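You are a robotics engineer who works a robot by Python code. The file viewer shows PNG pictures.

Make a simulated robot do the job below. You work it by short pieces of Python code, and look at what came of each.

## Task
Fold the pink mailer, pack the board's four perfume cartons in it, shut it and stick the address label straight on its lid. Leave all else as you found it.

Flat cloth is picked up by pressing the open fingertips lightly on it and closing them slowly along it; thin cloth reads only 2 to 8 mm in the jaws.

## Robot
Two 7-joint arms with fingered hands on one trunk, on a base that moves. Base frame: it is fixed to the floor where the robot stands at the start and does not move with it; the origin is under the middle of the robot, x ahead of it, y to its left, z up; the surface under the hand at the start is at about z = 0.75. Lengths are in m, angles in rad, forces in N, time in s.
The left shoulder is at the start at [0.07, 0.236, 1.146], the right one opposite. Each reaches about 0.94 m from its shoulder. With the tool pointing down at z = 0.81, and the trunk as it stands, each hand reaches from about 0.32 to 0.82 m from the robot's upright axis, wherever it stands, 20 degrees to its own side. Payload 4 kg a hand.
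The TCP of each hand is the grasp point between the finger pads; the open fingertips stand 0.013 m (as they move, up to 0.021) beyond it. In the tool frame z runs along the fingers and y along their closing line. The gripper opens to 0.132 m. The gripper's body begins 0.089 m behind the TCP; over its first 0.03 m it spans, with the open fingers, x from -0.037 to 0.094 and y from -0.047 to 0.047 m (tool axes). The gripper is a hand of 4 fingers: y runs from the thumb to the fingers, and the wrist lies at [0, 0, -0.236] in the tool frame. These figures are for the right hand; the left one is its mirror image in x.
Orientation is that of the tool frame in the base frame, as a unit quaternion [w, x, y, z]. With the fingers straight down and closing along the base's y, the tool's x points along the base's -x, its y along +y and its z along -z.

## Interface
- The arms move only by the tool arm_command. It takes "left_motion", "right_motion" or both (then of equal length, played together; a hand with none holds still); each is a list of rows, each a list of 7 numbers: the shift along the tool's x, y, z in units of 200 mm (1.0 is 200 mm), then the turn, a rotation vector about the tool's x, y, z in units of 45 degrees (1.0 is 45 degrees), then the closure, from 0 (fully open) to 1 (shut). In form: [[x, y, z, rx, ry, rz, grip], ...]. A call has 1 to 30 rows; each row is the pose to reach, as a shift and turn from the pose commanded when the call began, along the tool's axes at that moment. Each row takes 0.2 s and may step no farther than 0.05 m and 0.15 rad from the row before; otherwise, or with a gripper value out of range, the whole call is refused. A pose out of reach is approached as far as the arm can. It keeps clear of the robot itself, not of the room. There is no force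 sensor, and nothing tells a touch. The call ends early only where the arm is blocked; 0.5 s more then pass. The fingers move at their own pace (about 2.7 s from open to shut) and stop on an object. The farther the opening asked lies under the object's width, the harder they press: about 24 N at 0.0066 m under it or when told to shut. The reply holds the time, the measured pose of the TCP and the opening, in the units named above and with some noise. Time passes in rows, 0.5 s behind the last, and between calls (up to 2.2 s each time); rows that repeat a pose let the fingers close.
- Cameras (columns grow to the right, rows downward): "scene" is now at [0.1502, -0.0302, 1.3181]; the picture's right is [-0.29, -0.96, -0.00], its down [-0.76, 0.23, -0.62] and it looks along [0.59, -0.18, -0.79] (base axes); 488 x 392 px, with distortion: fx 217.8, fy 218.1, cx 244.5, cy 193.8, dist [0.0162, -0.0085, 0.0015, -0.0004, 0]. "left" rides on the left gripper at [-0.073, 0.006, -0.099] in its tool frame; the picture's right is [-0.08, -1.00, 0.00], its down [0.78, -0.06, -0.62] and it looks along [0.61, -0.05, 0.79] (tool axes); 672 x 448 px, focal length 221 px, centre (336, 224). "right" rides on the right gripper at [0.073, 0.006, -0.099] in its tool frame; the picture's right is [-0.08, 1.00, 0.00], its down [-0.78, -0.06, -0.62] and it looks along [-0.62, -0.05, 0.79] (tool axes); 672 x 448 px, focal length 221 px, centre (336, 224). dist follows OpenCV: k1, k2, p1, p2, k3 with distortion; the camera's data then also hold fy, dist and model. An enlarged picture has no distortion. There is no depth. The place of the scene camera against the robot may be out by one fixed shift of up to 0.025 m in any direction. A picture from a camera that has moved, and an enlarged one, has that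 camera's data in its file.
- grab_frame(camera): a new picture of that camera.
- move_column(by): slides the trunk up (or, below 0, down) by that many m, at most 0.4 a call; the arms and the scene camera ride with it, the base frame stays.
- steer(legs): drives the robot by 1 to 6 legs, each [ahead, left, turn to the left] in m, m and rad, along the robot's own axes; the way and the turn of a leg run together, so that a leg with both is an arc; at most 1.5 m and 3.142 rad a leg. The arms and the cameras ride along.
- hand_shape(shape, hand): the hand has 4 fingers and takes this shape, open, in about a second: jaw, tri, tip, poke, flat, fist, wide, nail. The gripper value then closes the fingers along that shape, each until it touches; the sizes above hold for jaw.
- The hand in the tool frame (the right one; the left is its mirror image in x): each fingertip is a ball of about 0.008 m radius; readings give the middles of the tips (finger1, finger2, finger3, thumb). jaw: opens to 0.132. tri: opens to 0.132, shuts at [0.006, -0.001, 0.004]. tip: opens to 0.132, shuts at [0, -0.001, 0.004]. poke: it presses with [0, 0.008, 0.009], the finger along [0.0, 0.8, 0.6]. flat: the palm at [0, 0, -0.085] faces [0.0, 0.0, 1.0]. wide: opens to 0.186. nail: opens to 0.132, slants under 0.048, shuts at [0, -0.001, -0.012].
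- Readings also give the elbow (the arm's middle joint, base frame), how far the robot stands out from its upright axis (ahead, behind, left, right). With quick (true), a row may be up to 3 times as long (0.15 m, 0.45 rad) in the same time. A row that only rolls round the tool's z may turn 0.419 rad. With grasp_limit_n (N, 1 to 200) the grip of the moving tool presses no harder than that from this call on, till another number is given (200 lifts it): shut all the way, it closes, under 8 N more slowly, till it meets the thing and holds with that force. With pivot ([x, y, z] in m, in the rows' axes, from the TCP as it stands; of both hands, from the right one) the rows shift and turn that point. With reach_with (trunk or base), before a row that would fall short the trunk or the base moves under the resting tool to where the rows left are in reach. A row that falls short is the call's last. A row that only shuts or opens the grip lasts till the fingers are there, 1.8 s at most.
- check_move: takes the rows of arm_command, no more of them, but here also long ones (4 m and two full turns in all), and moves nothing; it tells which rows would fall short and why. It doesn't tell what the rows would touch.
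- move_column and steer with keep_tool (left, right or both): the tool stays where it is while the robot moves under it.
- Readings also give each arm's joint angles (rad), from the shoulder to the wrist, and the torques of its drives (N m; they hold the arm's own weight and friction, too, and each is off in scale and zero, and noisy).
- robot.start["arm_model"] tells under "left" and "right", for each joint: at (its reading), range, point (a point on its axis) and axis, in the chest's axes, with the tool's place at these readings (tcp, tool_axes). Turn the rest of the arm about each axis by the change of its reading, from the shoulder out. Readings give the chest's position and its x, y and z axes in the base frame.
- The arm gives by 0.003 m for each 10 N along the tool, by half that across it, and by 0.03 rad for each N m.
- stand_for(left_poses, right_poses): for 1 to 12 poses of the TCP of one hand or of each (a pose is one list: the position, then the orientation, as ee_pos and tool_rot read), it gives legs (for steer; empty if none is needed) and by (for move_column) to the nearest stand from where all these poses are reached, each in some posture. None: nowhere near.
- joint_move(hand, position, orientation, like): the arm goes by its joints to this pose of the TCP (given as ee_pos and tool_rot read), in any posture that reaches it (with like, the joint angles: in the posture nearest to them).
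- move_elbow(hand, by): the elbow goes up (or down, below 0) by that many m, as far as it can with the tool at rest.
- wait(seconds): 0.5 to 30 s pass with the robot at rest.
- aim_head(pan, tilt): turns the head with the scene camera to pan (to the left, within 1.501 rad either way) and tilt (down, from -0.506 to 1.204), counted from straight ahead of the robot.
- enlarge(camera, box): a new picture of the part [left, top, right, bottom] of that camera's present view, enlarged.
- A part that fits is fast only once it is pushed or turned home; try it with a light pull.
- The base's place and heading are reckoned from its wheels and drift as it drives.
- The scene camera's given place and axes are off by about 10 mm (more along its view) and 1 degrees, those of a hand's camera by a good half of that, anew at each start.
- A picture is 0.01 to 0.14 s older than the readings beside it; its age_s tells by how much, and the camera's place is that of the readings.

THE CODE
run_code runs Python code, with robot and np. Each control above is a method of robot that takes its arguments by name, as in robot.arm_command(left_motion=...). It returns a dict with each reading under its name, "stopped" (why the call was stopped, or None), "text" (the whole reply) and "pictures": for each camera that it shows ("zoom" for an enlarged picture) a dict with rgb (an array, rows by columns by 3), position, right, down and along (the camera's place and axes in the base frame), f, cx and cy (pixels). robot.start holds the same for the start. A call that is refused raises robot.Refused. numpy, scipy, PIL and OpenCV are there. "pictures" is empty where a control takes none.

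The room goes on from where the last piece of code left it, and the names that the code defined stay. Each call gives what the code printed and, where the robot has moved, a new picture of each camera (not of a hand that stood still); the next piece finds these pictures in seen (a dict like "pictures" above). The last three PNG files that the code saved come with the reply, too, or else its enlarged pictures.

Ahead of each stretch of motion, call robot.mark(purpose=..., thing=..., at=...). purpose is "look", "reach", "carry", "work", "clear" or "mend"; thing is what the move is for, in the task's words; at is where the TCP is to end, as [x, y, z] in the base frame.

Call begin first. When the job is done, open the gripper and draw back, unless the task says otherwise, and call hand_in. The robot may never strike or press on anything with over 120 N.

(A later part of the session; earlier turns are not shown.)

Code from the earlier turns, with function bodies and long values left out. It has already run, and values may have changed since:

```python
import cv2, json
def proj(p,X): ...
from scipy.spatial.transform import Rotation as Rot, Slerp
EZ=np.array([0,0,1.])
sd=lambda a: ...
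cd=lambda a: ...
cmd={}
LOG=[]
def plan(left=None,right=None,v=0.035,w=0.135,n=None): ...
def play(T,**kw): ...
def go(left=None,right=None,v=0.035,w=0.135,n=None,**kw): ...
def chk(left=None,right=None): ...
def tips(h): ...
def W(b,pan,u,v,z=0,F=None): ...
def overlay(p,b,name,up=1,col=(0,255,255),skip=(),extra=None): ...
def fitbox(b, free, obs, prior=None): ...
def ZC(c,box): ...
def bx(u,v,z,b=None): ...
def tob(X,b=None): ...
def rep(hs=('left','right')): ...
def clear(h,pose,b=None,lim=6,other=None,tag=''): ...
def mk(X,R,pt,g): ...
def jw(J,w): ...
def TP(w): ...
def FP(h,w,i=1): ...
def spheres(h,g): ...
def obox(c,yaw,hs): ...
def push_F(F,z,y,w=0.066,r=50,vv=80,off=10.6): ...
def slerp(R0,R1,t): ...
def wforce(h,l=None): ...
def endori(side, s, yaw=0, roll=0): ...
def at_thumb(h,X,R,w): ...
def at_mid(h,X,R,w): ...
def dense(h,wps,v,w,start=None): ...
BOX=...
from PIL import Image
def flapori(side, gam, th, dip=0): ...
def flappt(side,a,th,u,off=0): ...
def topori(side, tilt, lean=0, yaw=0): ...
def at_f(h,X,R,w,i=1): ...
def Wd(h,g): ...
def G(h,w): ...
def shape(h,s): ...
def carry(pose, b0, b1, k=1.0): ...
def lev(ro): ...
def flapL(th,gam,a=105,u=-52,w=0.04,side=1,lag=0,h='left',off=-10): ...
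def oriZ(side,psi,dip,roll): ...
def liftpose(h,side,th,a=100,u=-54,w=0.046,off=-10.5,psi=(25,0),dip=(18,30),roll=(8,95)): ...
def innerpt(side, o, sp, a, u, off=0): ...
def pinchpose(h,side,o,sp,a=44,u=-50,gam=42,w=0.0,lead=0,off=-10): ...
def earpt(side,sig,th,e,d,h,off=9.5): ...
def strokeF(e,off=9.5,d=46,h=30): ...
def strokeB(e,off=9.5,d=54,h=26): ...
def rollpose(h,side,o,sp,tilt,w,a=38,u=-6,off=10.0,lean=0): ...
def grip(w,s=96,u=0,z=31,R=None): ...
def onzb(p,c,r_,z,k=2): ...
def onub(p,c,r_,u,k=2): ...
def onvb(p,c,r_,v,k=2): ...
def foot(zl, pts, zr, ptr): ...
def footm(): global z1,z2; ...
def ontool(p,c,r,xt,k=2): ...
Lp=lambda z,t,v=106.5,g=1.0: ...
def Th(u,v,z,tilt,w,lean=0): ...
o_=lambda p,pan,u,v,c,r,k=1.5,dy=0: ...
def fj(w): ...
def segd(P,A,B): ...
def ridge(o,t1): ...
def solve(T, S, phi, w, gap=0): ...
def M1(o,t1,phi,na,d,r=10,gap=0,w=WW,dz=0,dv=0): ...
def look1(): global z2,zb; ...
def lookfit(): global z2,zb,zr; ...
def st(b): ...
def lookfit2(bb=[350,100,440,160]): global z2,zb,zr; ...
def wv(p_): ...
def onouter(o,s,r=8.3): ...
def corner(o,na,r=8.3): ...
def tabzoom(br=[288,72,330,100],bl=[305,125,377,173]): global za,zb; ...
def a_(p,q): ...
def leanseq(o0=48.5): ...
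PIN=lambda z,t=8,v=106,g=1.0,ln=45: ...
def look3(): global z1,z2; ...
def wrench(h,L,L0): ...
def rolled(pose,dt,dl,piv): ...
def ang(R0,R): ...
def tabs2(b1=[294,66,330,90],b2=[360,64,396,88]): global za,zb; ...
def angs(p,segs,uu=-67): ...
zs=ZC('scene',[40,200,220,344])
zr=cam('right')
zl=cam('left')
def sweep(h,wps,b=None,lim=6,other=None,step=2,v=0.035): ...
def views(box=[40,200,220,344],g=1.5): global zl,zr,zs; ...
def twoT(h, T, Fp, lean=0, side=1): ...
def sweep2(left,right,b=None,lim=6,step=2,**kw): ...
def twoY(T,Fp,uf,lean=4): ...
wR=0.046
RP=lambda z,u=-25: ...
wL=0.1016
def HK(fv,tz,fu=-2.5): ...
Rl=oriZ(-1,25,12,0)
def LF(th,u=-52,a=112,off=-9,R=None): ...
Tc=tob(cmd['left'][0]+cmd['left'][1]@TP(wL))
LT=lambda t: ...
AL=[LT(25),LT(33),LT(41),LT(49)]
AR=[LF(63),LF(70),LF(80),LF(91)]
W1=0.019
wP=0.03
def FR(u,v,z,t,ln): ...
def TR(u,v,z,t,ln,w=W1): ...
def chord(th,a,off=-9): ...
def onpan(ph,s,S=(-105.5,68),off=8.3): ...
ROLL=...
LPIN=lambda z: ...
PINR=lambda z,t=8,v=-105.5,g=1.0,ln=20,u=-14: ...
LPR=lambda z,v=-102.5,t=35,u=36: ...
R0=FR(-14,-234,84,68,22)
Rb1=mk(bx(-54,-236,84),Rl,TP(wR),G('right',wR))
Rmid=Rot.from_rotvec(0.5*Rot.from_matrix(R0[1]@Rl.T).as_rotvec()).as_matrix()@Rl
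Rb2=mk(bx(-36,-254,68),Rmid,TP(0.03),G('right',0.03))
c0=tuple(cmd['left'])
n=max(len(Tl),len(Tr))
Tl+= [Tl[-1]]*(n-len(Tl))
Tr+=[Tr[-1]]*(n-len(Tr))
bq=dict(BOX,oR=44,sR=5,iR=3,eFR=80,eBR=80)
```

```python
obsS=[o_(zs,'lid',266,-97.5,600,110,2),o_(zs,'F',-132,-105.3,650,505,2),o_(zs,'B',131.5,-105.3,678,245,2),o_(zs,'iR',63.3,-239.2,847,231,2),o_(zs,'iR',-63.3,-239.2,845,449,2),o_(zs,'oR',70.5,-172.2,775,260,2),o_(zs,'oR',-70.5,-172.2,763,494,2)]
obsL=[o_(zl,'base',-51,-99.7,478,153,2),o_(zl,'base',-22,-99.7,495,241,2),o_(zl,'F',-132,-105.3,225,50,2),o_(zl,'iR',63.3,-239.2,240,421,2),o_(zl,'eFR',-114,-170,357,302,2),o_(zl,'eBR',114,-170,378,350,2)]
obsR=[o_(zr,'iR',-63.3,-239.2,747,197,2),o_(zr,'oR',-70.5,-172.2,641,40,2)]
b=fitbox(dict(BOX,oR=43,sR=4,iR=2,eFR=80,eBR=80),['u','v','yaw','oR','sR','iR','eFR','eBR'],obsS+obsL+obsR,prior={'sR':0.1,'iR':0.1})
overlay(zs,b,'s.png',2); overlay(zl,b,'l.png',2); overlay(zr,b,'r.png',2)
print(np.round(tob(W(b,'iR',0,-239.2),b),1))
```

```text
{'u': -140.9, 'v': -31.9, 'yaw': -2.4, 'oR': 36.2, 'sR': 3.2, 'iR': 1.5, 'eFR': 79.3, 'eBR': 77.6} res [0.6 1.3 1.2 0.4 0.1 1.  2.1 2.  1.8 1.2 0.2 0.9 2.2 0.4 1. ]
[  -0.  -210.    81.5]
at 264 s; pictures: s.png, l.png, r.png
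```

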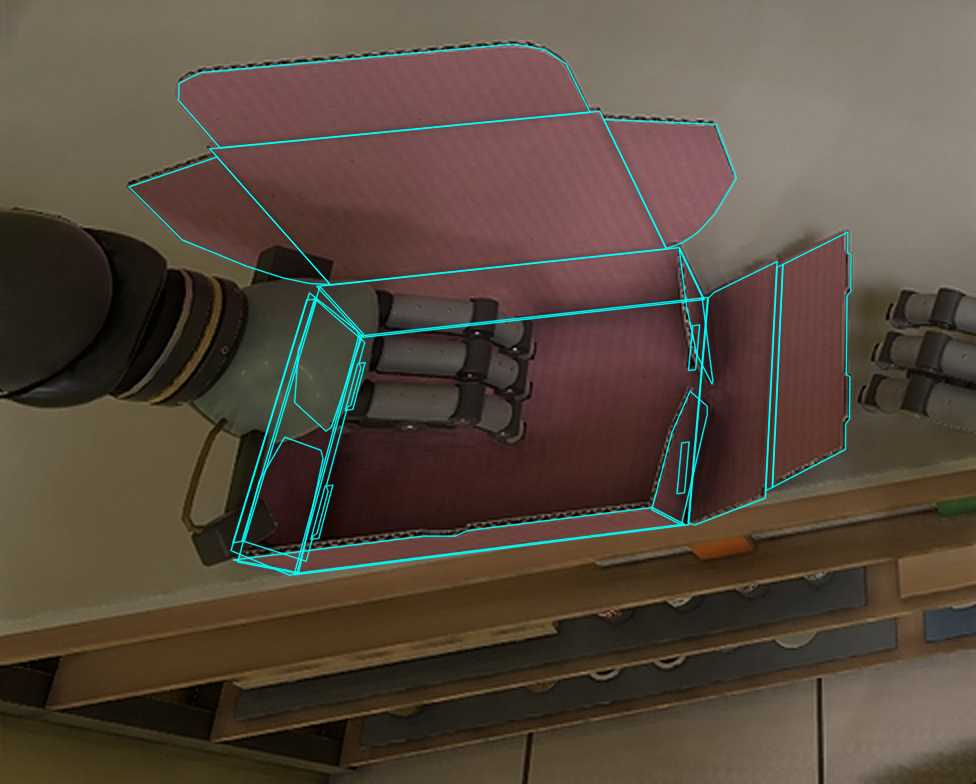

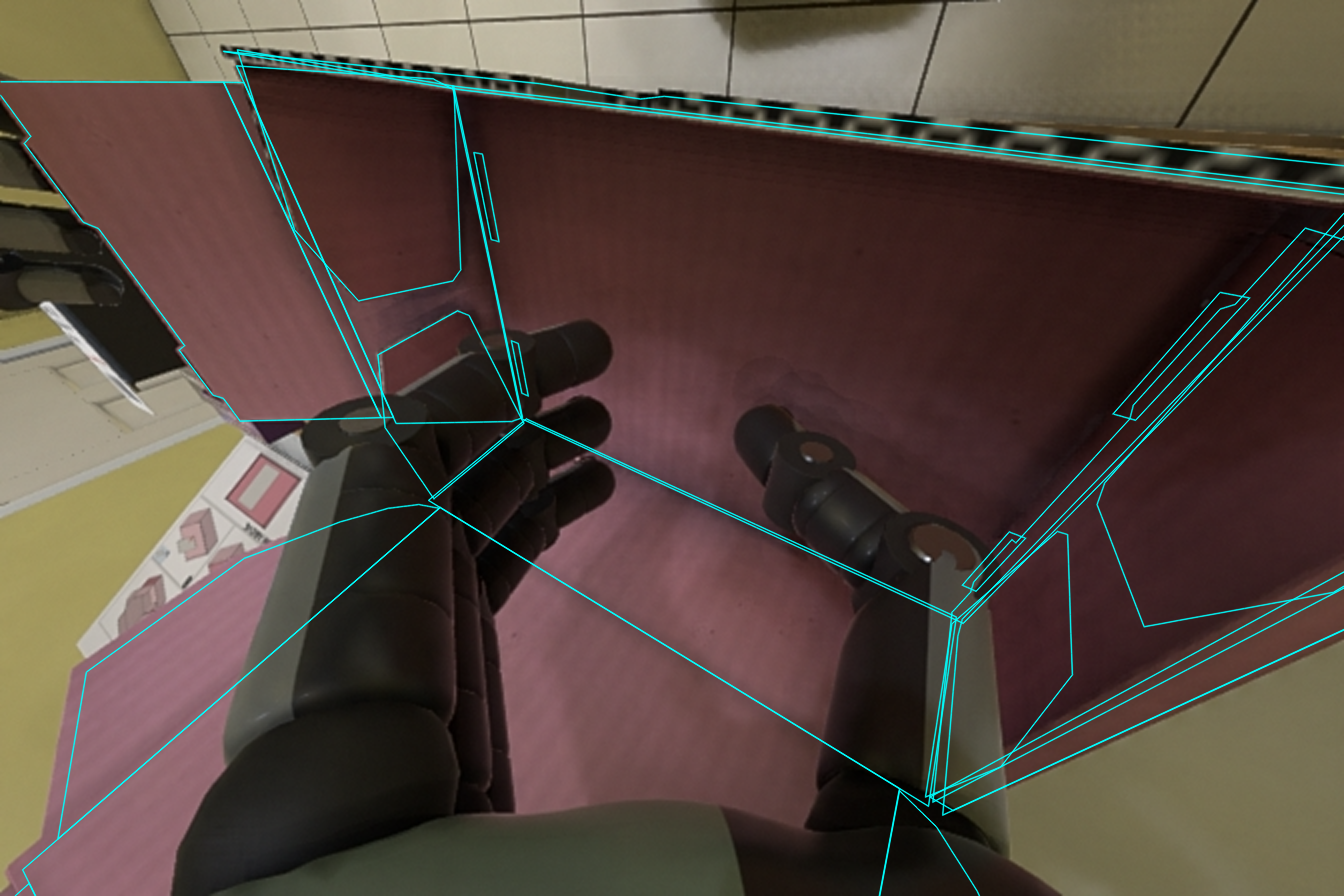

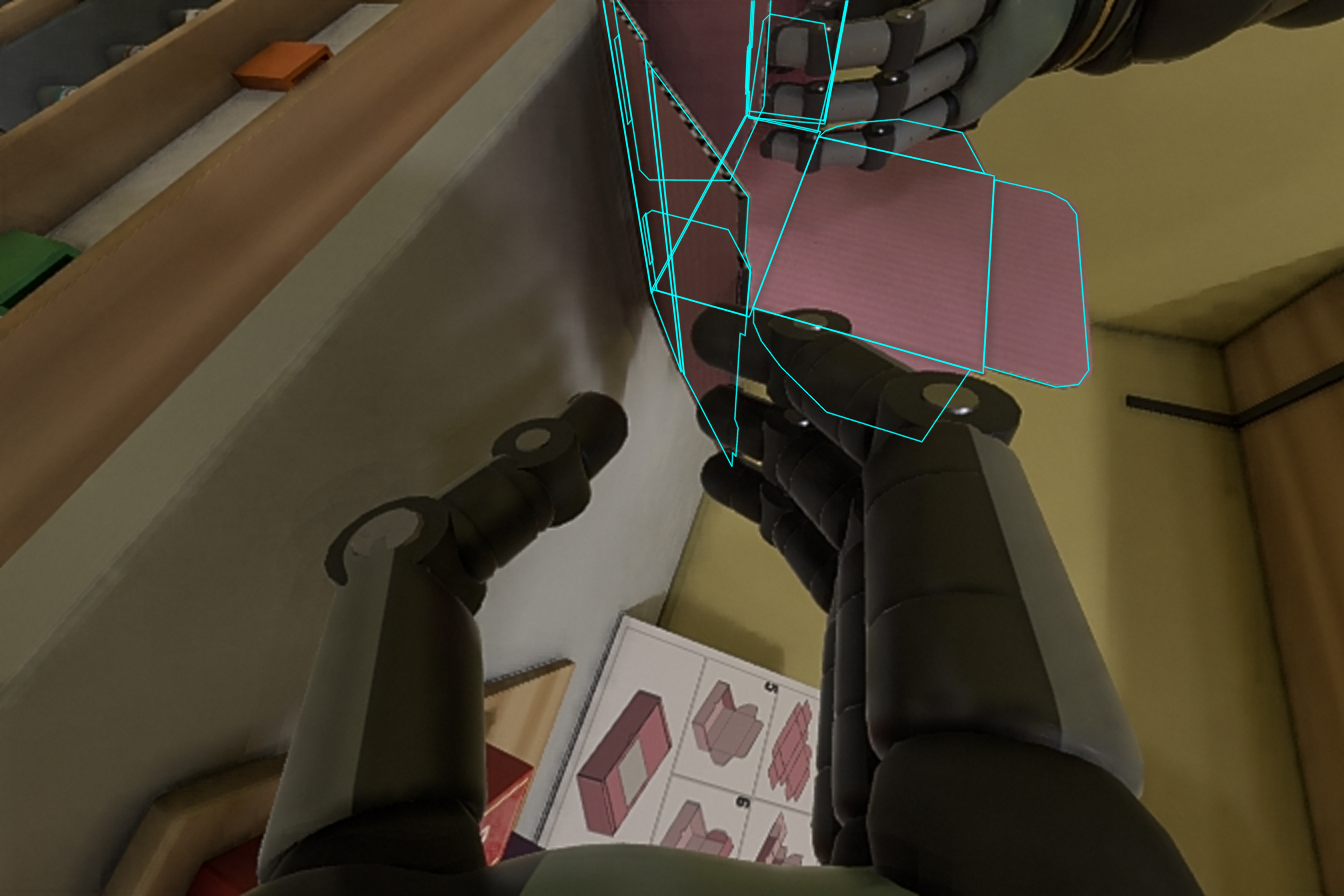

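```python
BOX.update(b)
F1=lambda v,z,t,ln=20,u=-35: at_f('right',(u,v,z),topori(-1,t,ln),W1,0)
edge=lambda th,dv,dz,r=133:(-108-r*cd(th)+dv, r*sd(th)+dz)
ROLL=[F1(-226,72,68,22),F1(*edge(40,-6,-10),68,22),F1(*edge(52,-7,-10),66,21),F1(*edge(66,-8,-10),63),F1(*edge(80,-9,-10),59),F1(*edge(93,-9,-14),55),F1(*onpan(62,40),50),F1(*onpan(32,33),44),TR(-14,-116,62,28,20)]
for P in ROLL: print(np.round(tob(P[0]+P[1]@TP(W1)),1),np.round(tob(P[0]+P[1]@FP('right',W1,0)),1))
robot.mark(purpose='work',thing='pink mailer: right side wall',at=[float(x) for x in ROLL[-1][0]])
Tl=plan(left=[LPIN(5.5)],n=3)['left']; Tr=plan(right=ROLL[:6],v=0.022)['right']
Tr=[tuple(cmd['right'])]*1+Tr; Tl+=[Tl[-1]]*(len(Tr)-len(Tl))
r=play({'left':Tl,'right':Tr})
rep(); views()
```

```text
[ -14.  -248.7   41.3] [ -35. -226.   72.]
[ -14.  -238.6   44.8] [ -35.  -215.9   75.5]
[ -13.9 -220.3   64.7] [ -35.  -196.9   94.8]
[ -13.7 -194.7   82.5] [ -35.  -170.1  111.5]
[ -13.7 -166.7   93.8] [ -35.  -140.1  121. ]
[ -13.7 -138.5   93.6] [ -35.  -110.   118.8]
[ -13.7 -124.6   84.5] [-35.  -94.  107.2]
[ -13.7 -114.6   73.2] [-35.  -81.9  92.5]
[ -14. -116.   62.] [-35.3 -79.2  71.6]
left t=266.6 tcp(box) [ 1.1  6.5 26.2] err [-2.6  0.3  4.7] rot [ 0.29  0.35 -0.3 ] w 0.0296 elb [0.224 0.321 1.156] q [ 0.71  0.91 -1.13  1.44 -1.06  0.06  0.16]
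   tool [[-22.0, 23.1, 4.9], [0.0, 23.0, 5.0], [22.6, 23.8, 4.8], [0.3, -22.9, 3.0]]
   box [[-20.6, -16.6, 32.2], [1.4, -15.9, 33.3], [23.9, -15.9, 35.1], [1.6, 24.9, 12.3]] tq [14.06, 8.61, 6.83, 2.9, 0.38, -0.27, 0.27]
right t=266.6 tcp(box) [ -15.8 -131.7  112.1] err [-0.8 -1.3  0.4] rot [-0.2   0.38  0.29] w 0.0194 elb [ 0.207 -0.569  1.054] q [ 0.46  0.57 -1.33  1.92 -0.09 -0.55  0.47]
   tool [[22.8, 16.8, 4.9], [0.2, 17.9, 5.6], [-23.1, 18.5, 5.1], [0.3, -19.5, 3.1]]
   box [[-35.6, -112.0, 118.8], [-14.1, -117.0, 123.6], [7.7, -123.4, 128.9], [-15.1, -140.5, 94.4]] tq [11.18, -0.1, 5.37, 6.83, 0.96, 0.65, 0.0]
at 267 s; pictures: scene, right, left, s.png, r.png, l.png
```

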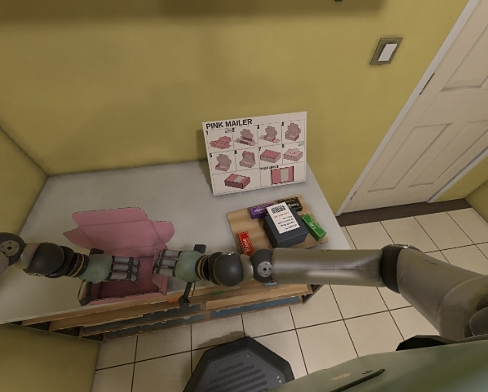

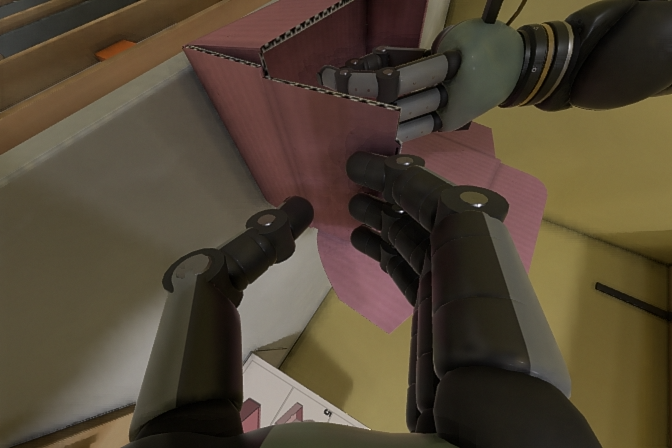

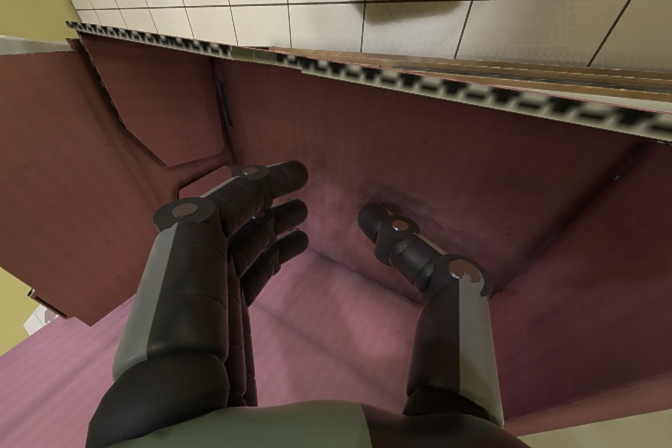

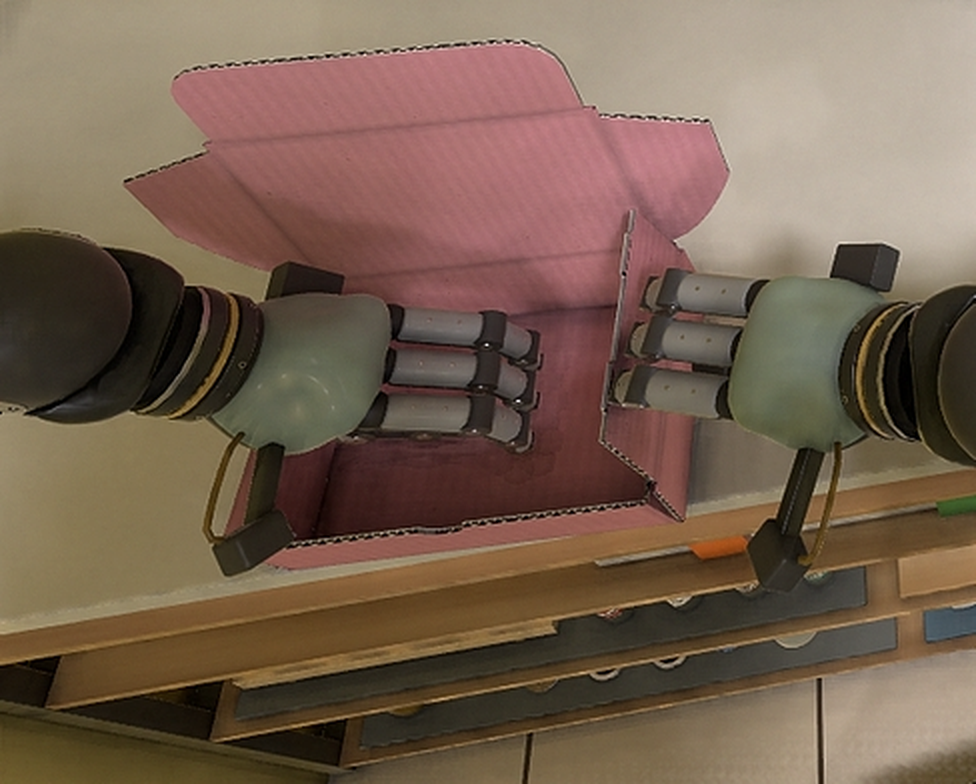

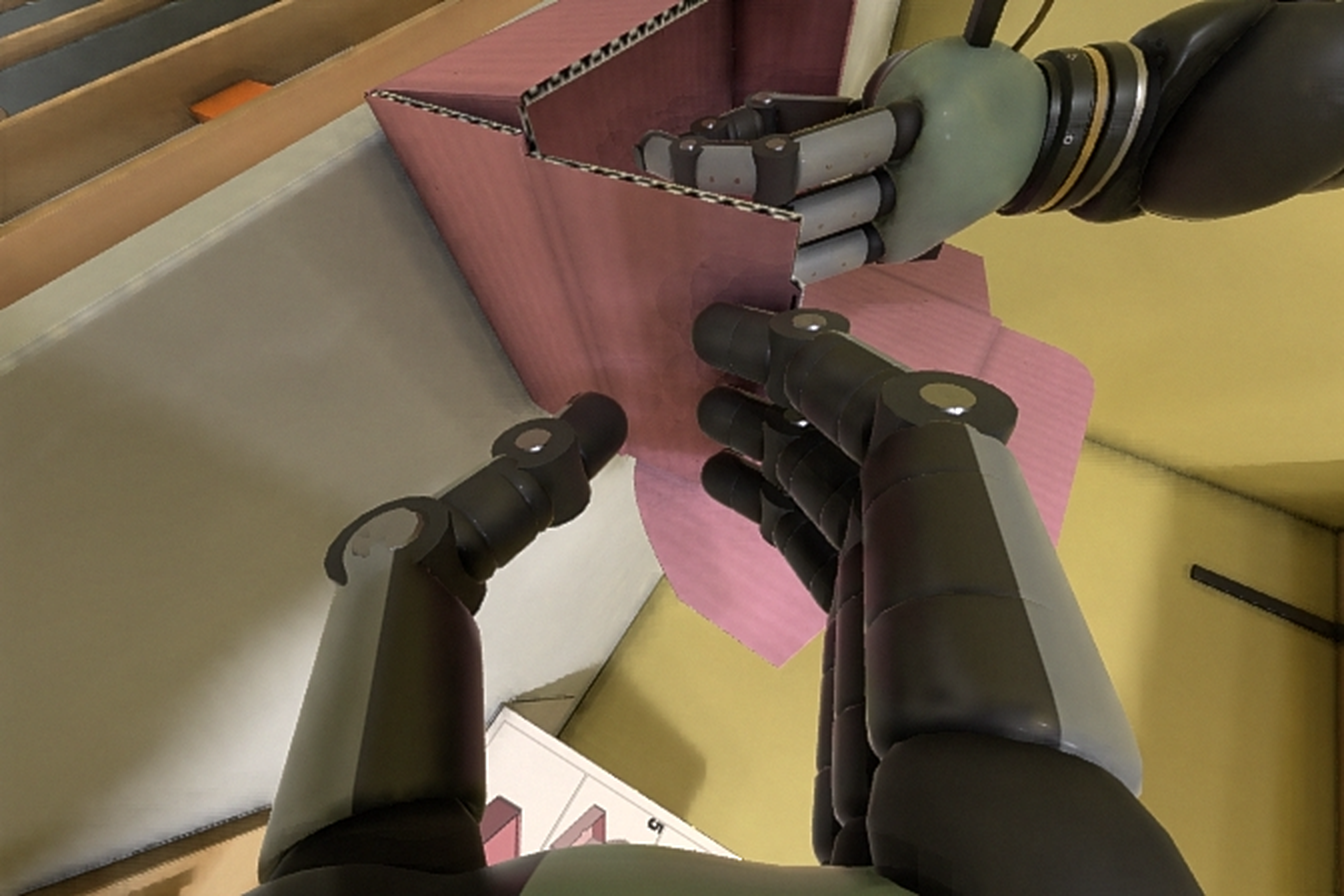

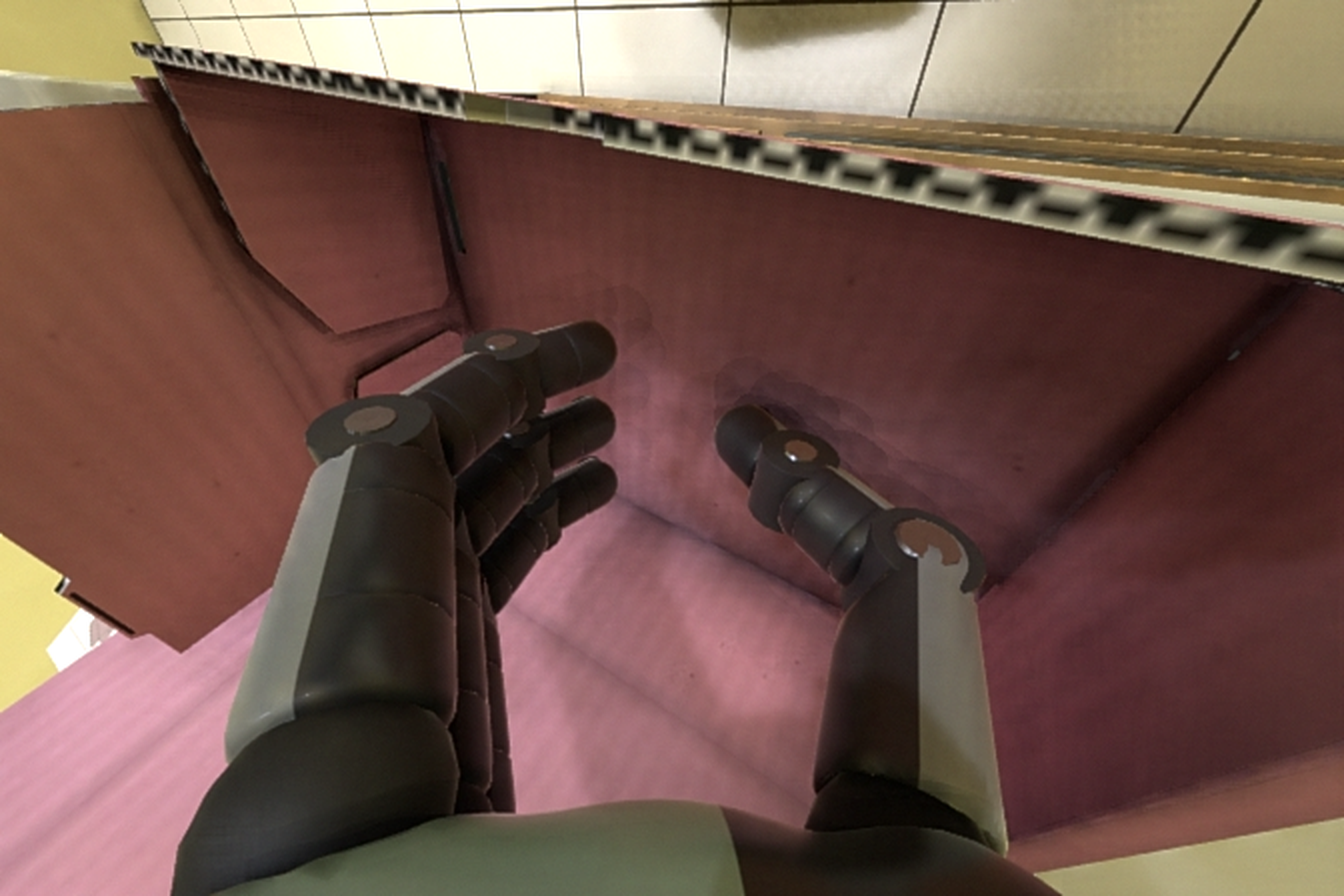

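```python
b=fitbox(dict(BOX,oR=87,sR=7,iR=7),['u','v','yaw','oR','sR','iR'],[o_(zr,'base',-69,-108,370,93,2),o_(zr,'F',-132,-105.3,524,98,2),o_(zr,'oR',-70.5,-172.2,521,134,2),o_(zr,'iR',-63.3,-239.2,799,219,2),o_(zl,'base',-51,-99.7,445,158,2),o_(zl,'base',-22,-99.7,467,253,2),o_(zl,'F',-132,-105.3,136,46,2),o_(zl,'iR',63.3,-239.2,182,651,2),o_(zs,'lid',266,-97.5,595,108,2)],prior={'sR':0.1,'iR':0.1})
BOX.update(u=b['u'],v=b['v'],yaw=b['yaw'])
A=[F1(*onpan(62,40),50),F1(*onpan(32,34),44),TR(-14,-115,63,30,20)]
r=go(right=A,v=0.012)
rep(); views()
```

```text
{'u': -140.0, 'v': -29.5, 'yaw': -2.1, 'oR': 86.2, 'sR': -15.8, 'iR': 29.4} res [1.  1.3 0.9 1.5 0.8 0.3 4.  1.9 0.6]
left t=268.3 tcp(box) [ 1.7  2.3 27.1] err [-1.3 -1.6  5.6] rot [ 0.15  0.37 -0.2 ] w 0.0305 elb [0.225 0.321 1.156] q [ 0.71  0.91 -1.13  1.44 -1.06  0.06  0.17]
   tool [[-22.0, 23.1, 4.9], [0.0, 23.0, 5.0], [22.6, 23.8, 4.8], [0.5, -24.1, 3.2]]
   box [[-20.0, -20.8, 33.2], [1.9, -20.2, 34.2], [24.5, -20.2, 36.0], [2.5, 21.6, 12.4]] tq [13.38, 9.14, 6.4, 1.49, 0.14, -0.85, 0.18]
right t=268.3 tcp(box) [-14.8 -99.9  81.7] err [0.5 0.1 5.7] rot [ 0.05 -0.19  0.01] w 0.0188 elb [ 0.254 -0.467  1.042] q [ 0.57  0.27 -1.26  1.76 -0.59 -1.03  0.66]
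   tool [[23.0, 20.1, 5.7], [0.2, 17.9, 5.6], [-23.1, 18.5, 5.1], [-0.1, -14.2, 1.1]]
   box [[-34.5, -75.9, 80.3], [-13.1, -81.7, 86.1], [8.6, -85.4, 93.7], [-14.3, -111.7, 73.7]] tq [9.07, -1.41, 2.9, 2.66, -0.1, -0.3, -0.05]
at 268 s; pictures: scene, right, s.png, r.png, l.png
```

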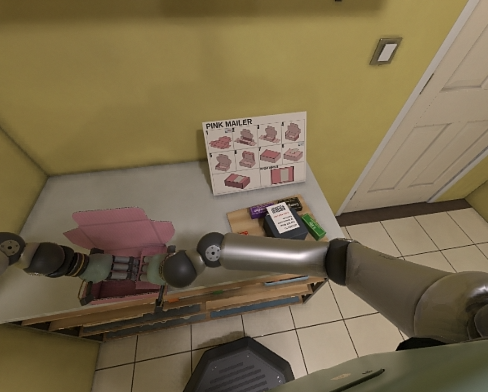

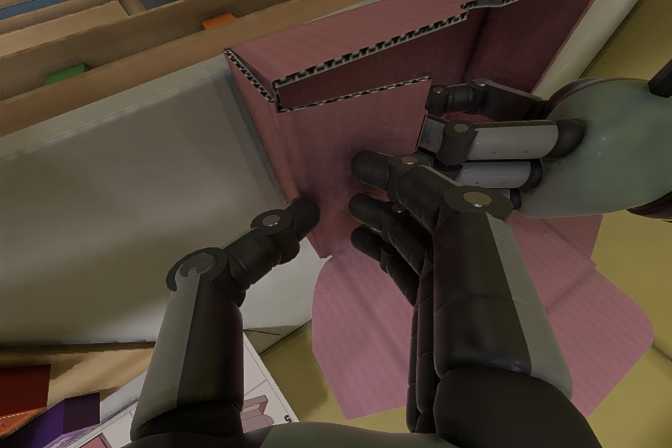

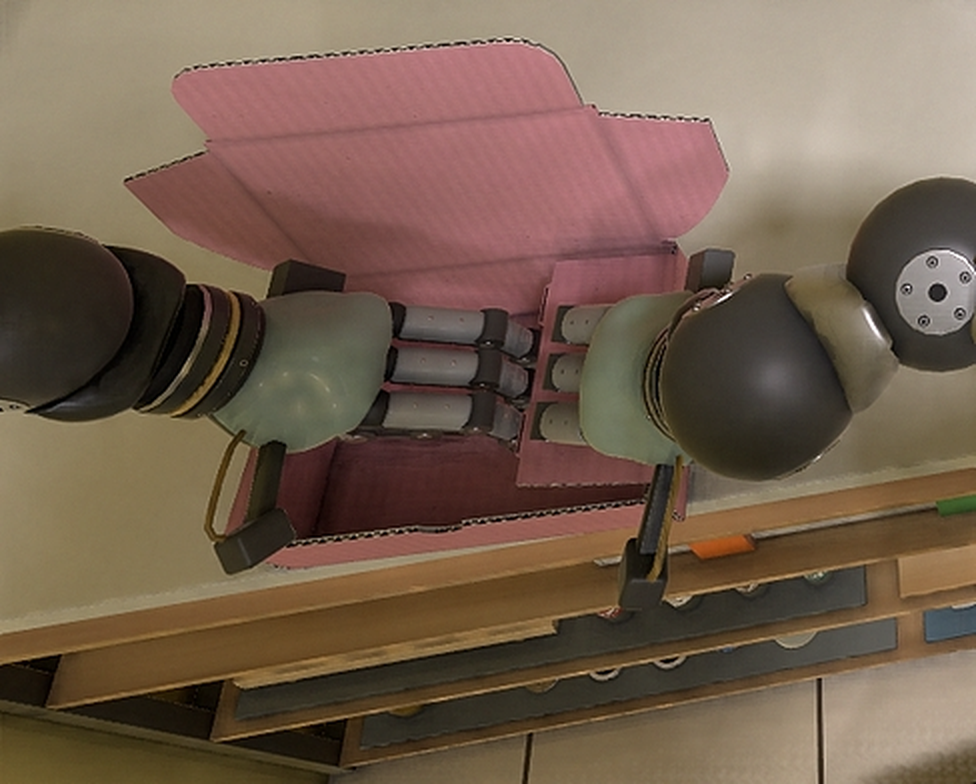

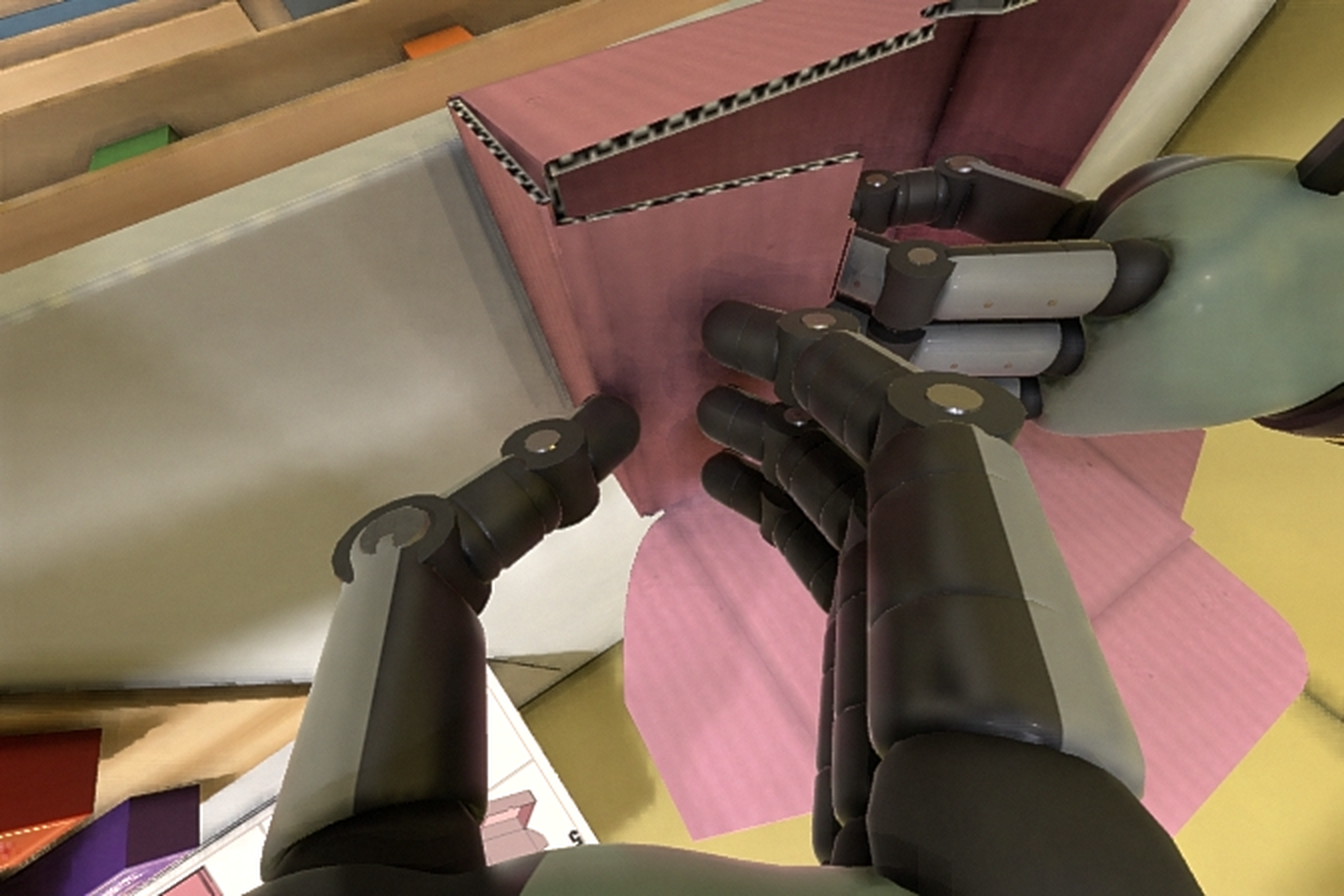

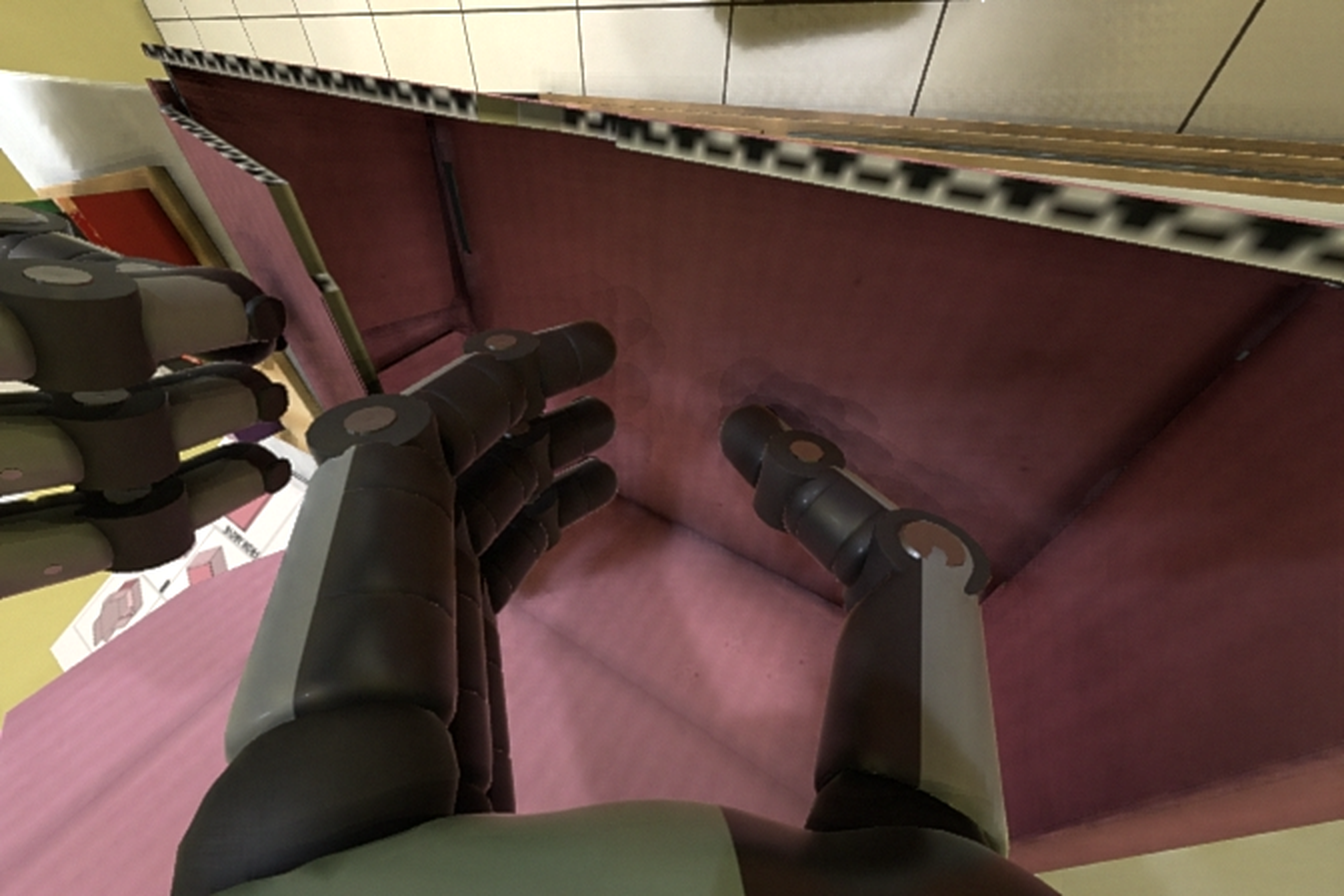

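```python
zq=ZC('right',[215,35,335,115]); Image.fromarray(np.clip(zq['rgb']*2.0,0,255).astype(np.uint8)).resize((1344,896),Image.LANCZOS).save('a.png')
zq2=ZC('right',[250,160,400,260]); 
im=np.clip(zq2['rgb']*2.2,0,255).astype(np.uint8); im=cv2.resize(im,None,fx=2,fy=2,interpolation=cv2.INTER_CUBIC)
for t in tips('right'):
    c=proj(zq2,t)[0]*2; d=np.dot(t-zq2['position'],zq2['along']); cv2.circle(im,tuple(c.astype(int)),int(0.008*zq2['f']*2/d),(0,255,255),1)
Image.fromarray(im).save('b.png')
print(wrench('right',LOG[-1],LOG[-2]))
```

```text
(array([ -3.3, -13.9,   6.7]), array([ 4.17, -1.76,  0.68]), array([-1.3, -2.3,  9.9]), array([ 0.81, -3.46, -0.16, -0.59, -0.36, -0.7 , -0.05]))
at 268 s; pictures: a.png, b.png
```

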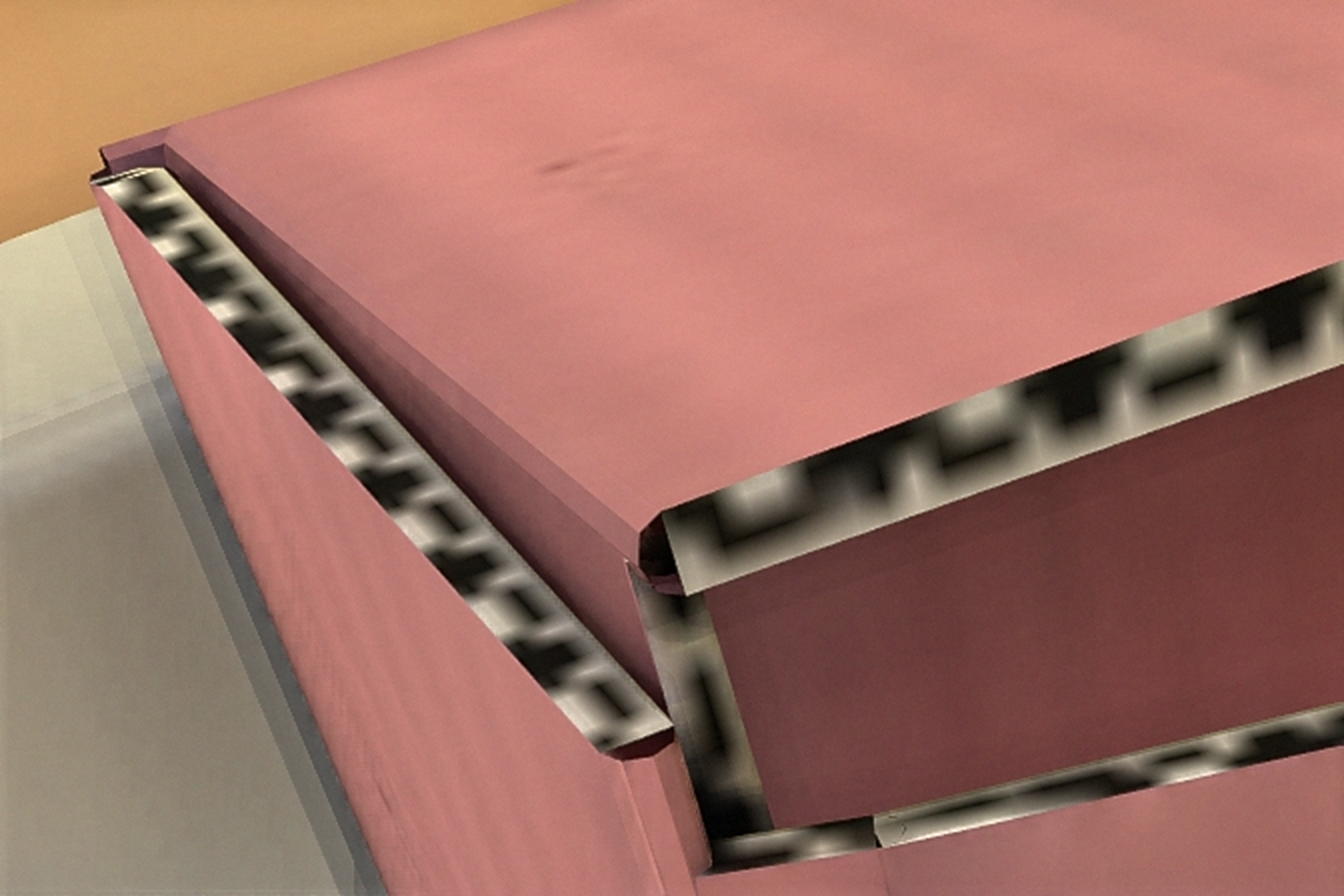

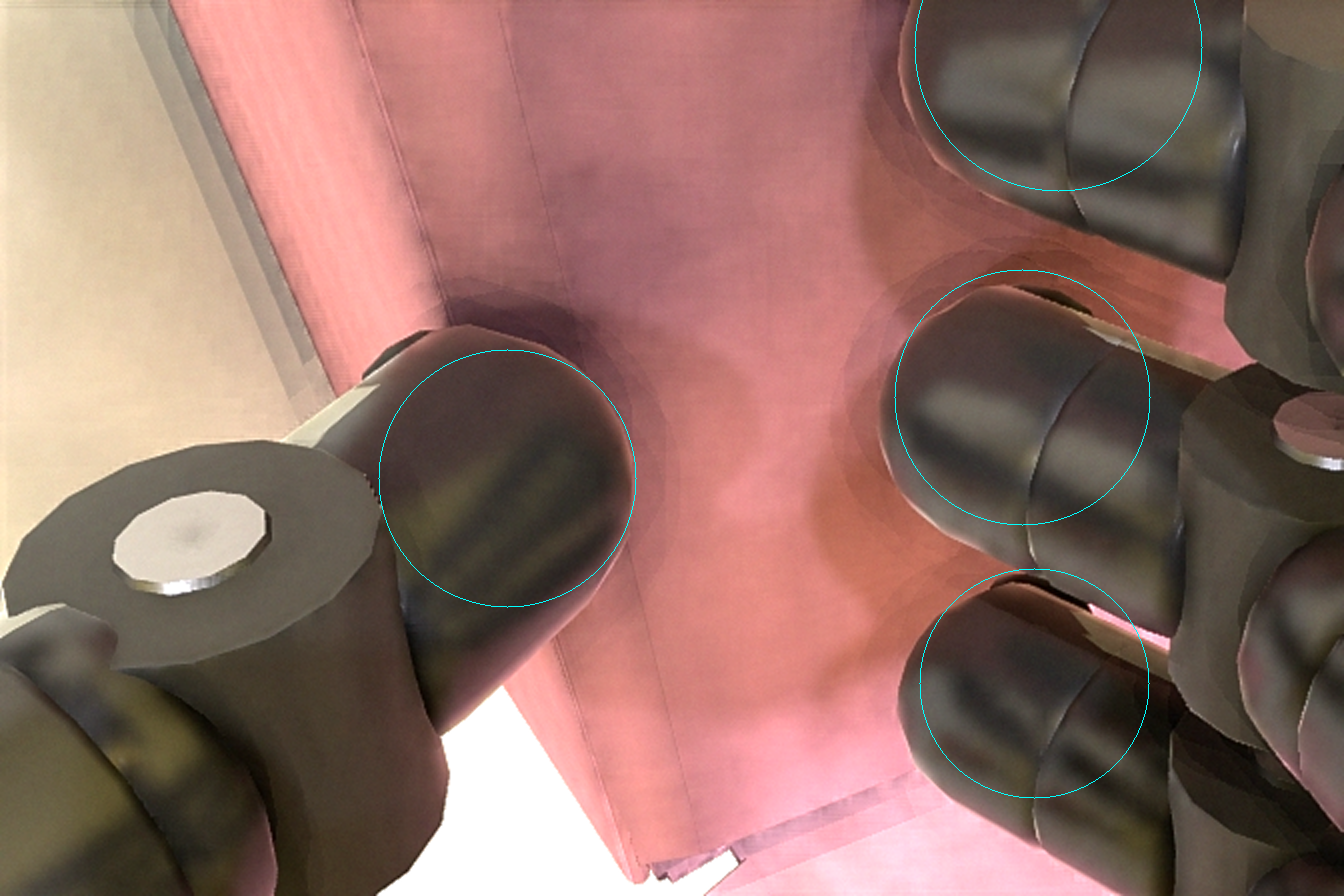

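```python
A=[TR(-14,-114,67,45,20),TR(-14,-115.5,67,60,20),TR(-14,-117,64,68,20),TR(-14,-116,57,60,20)+(0.005,)]
robot.mark(purpose='work',thing='pink mailer: right side wall',at=[float(x) for x in A[-1][0]])
r=go(right=A,v=0.012)
rep(); views()
```

```text
left t=270.4 tcp(box) [ 1.8  2.  26.9] err [-1.2 -1.9  5.4] rot [ 0.19  0.23 -0.27] w 0.0313 elb [0.225 0.321 1.156] q [ 0.71  0.9  -1.13  1.44 -1.06  0.06  0.16]
   tool [[-22.0, 23.1, 4.9], [0.0, 23.0, 5.0], [22.6, 23.8, 4.8], [0.5, -24.1, 3.2]]
   box [[-20.0, -21.0, 32.9], [1.9, -20.5, 34.0], [24.5, -20.5, 35.9], [2.6, 21.3, 12.2]] tq [13.96, 9.16, 6.79, 2.48, 0.24, -0.49, 0.29]
right t=270.4 tcp(box) [ -14.1 -111.6   82.1] err [ 1.2 -2.1  6.3] rot [0.44 0.06 0.07] w 0.0183 elb [ 0.204 -0.543  1.041] q [ 0.45  0.51 -1.39  1.76  0.04 -0.37  0.43]
   tool [[23.4, 18.0, 4.7], [0.2, 17.9, 5.6], [-23.1, 18.5, 5.1], [-0.1, -14.2, 1.1]]
   box [[-34.5, -91.9, 91.7], [-12.3, -98.1, 95.0], [9.4, -105.1, 99.7], [-13.6, -117.7, 69.3]] tq [6.77, 0.64, 0.76, 2.0, -1.19, -1.01, -0.02]
at 270 s; pictures: scene, right, s.png, r.png, l.png
```

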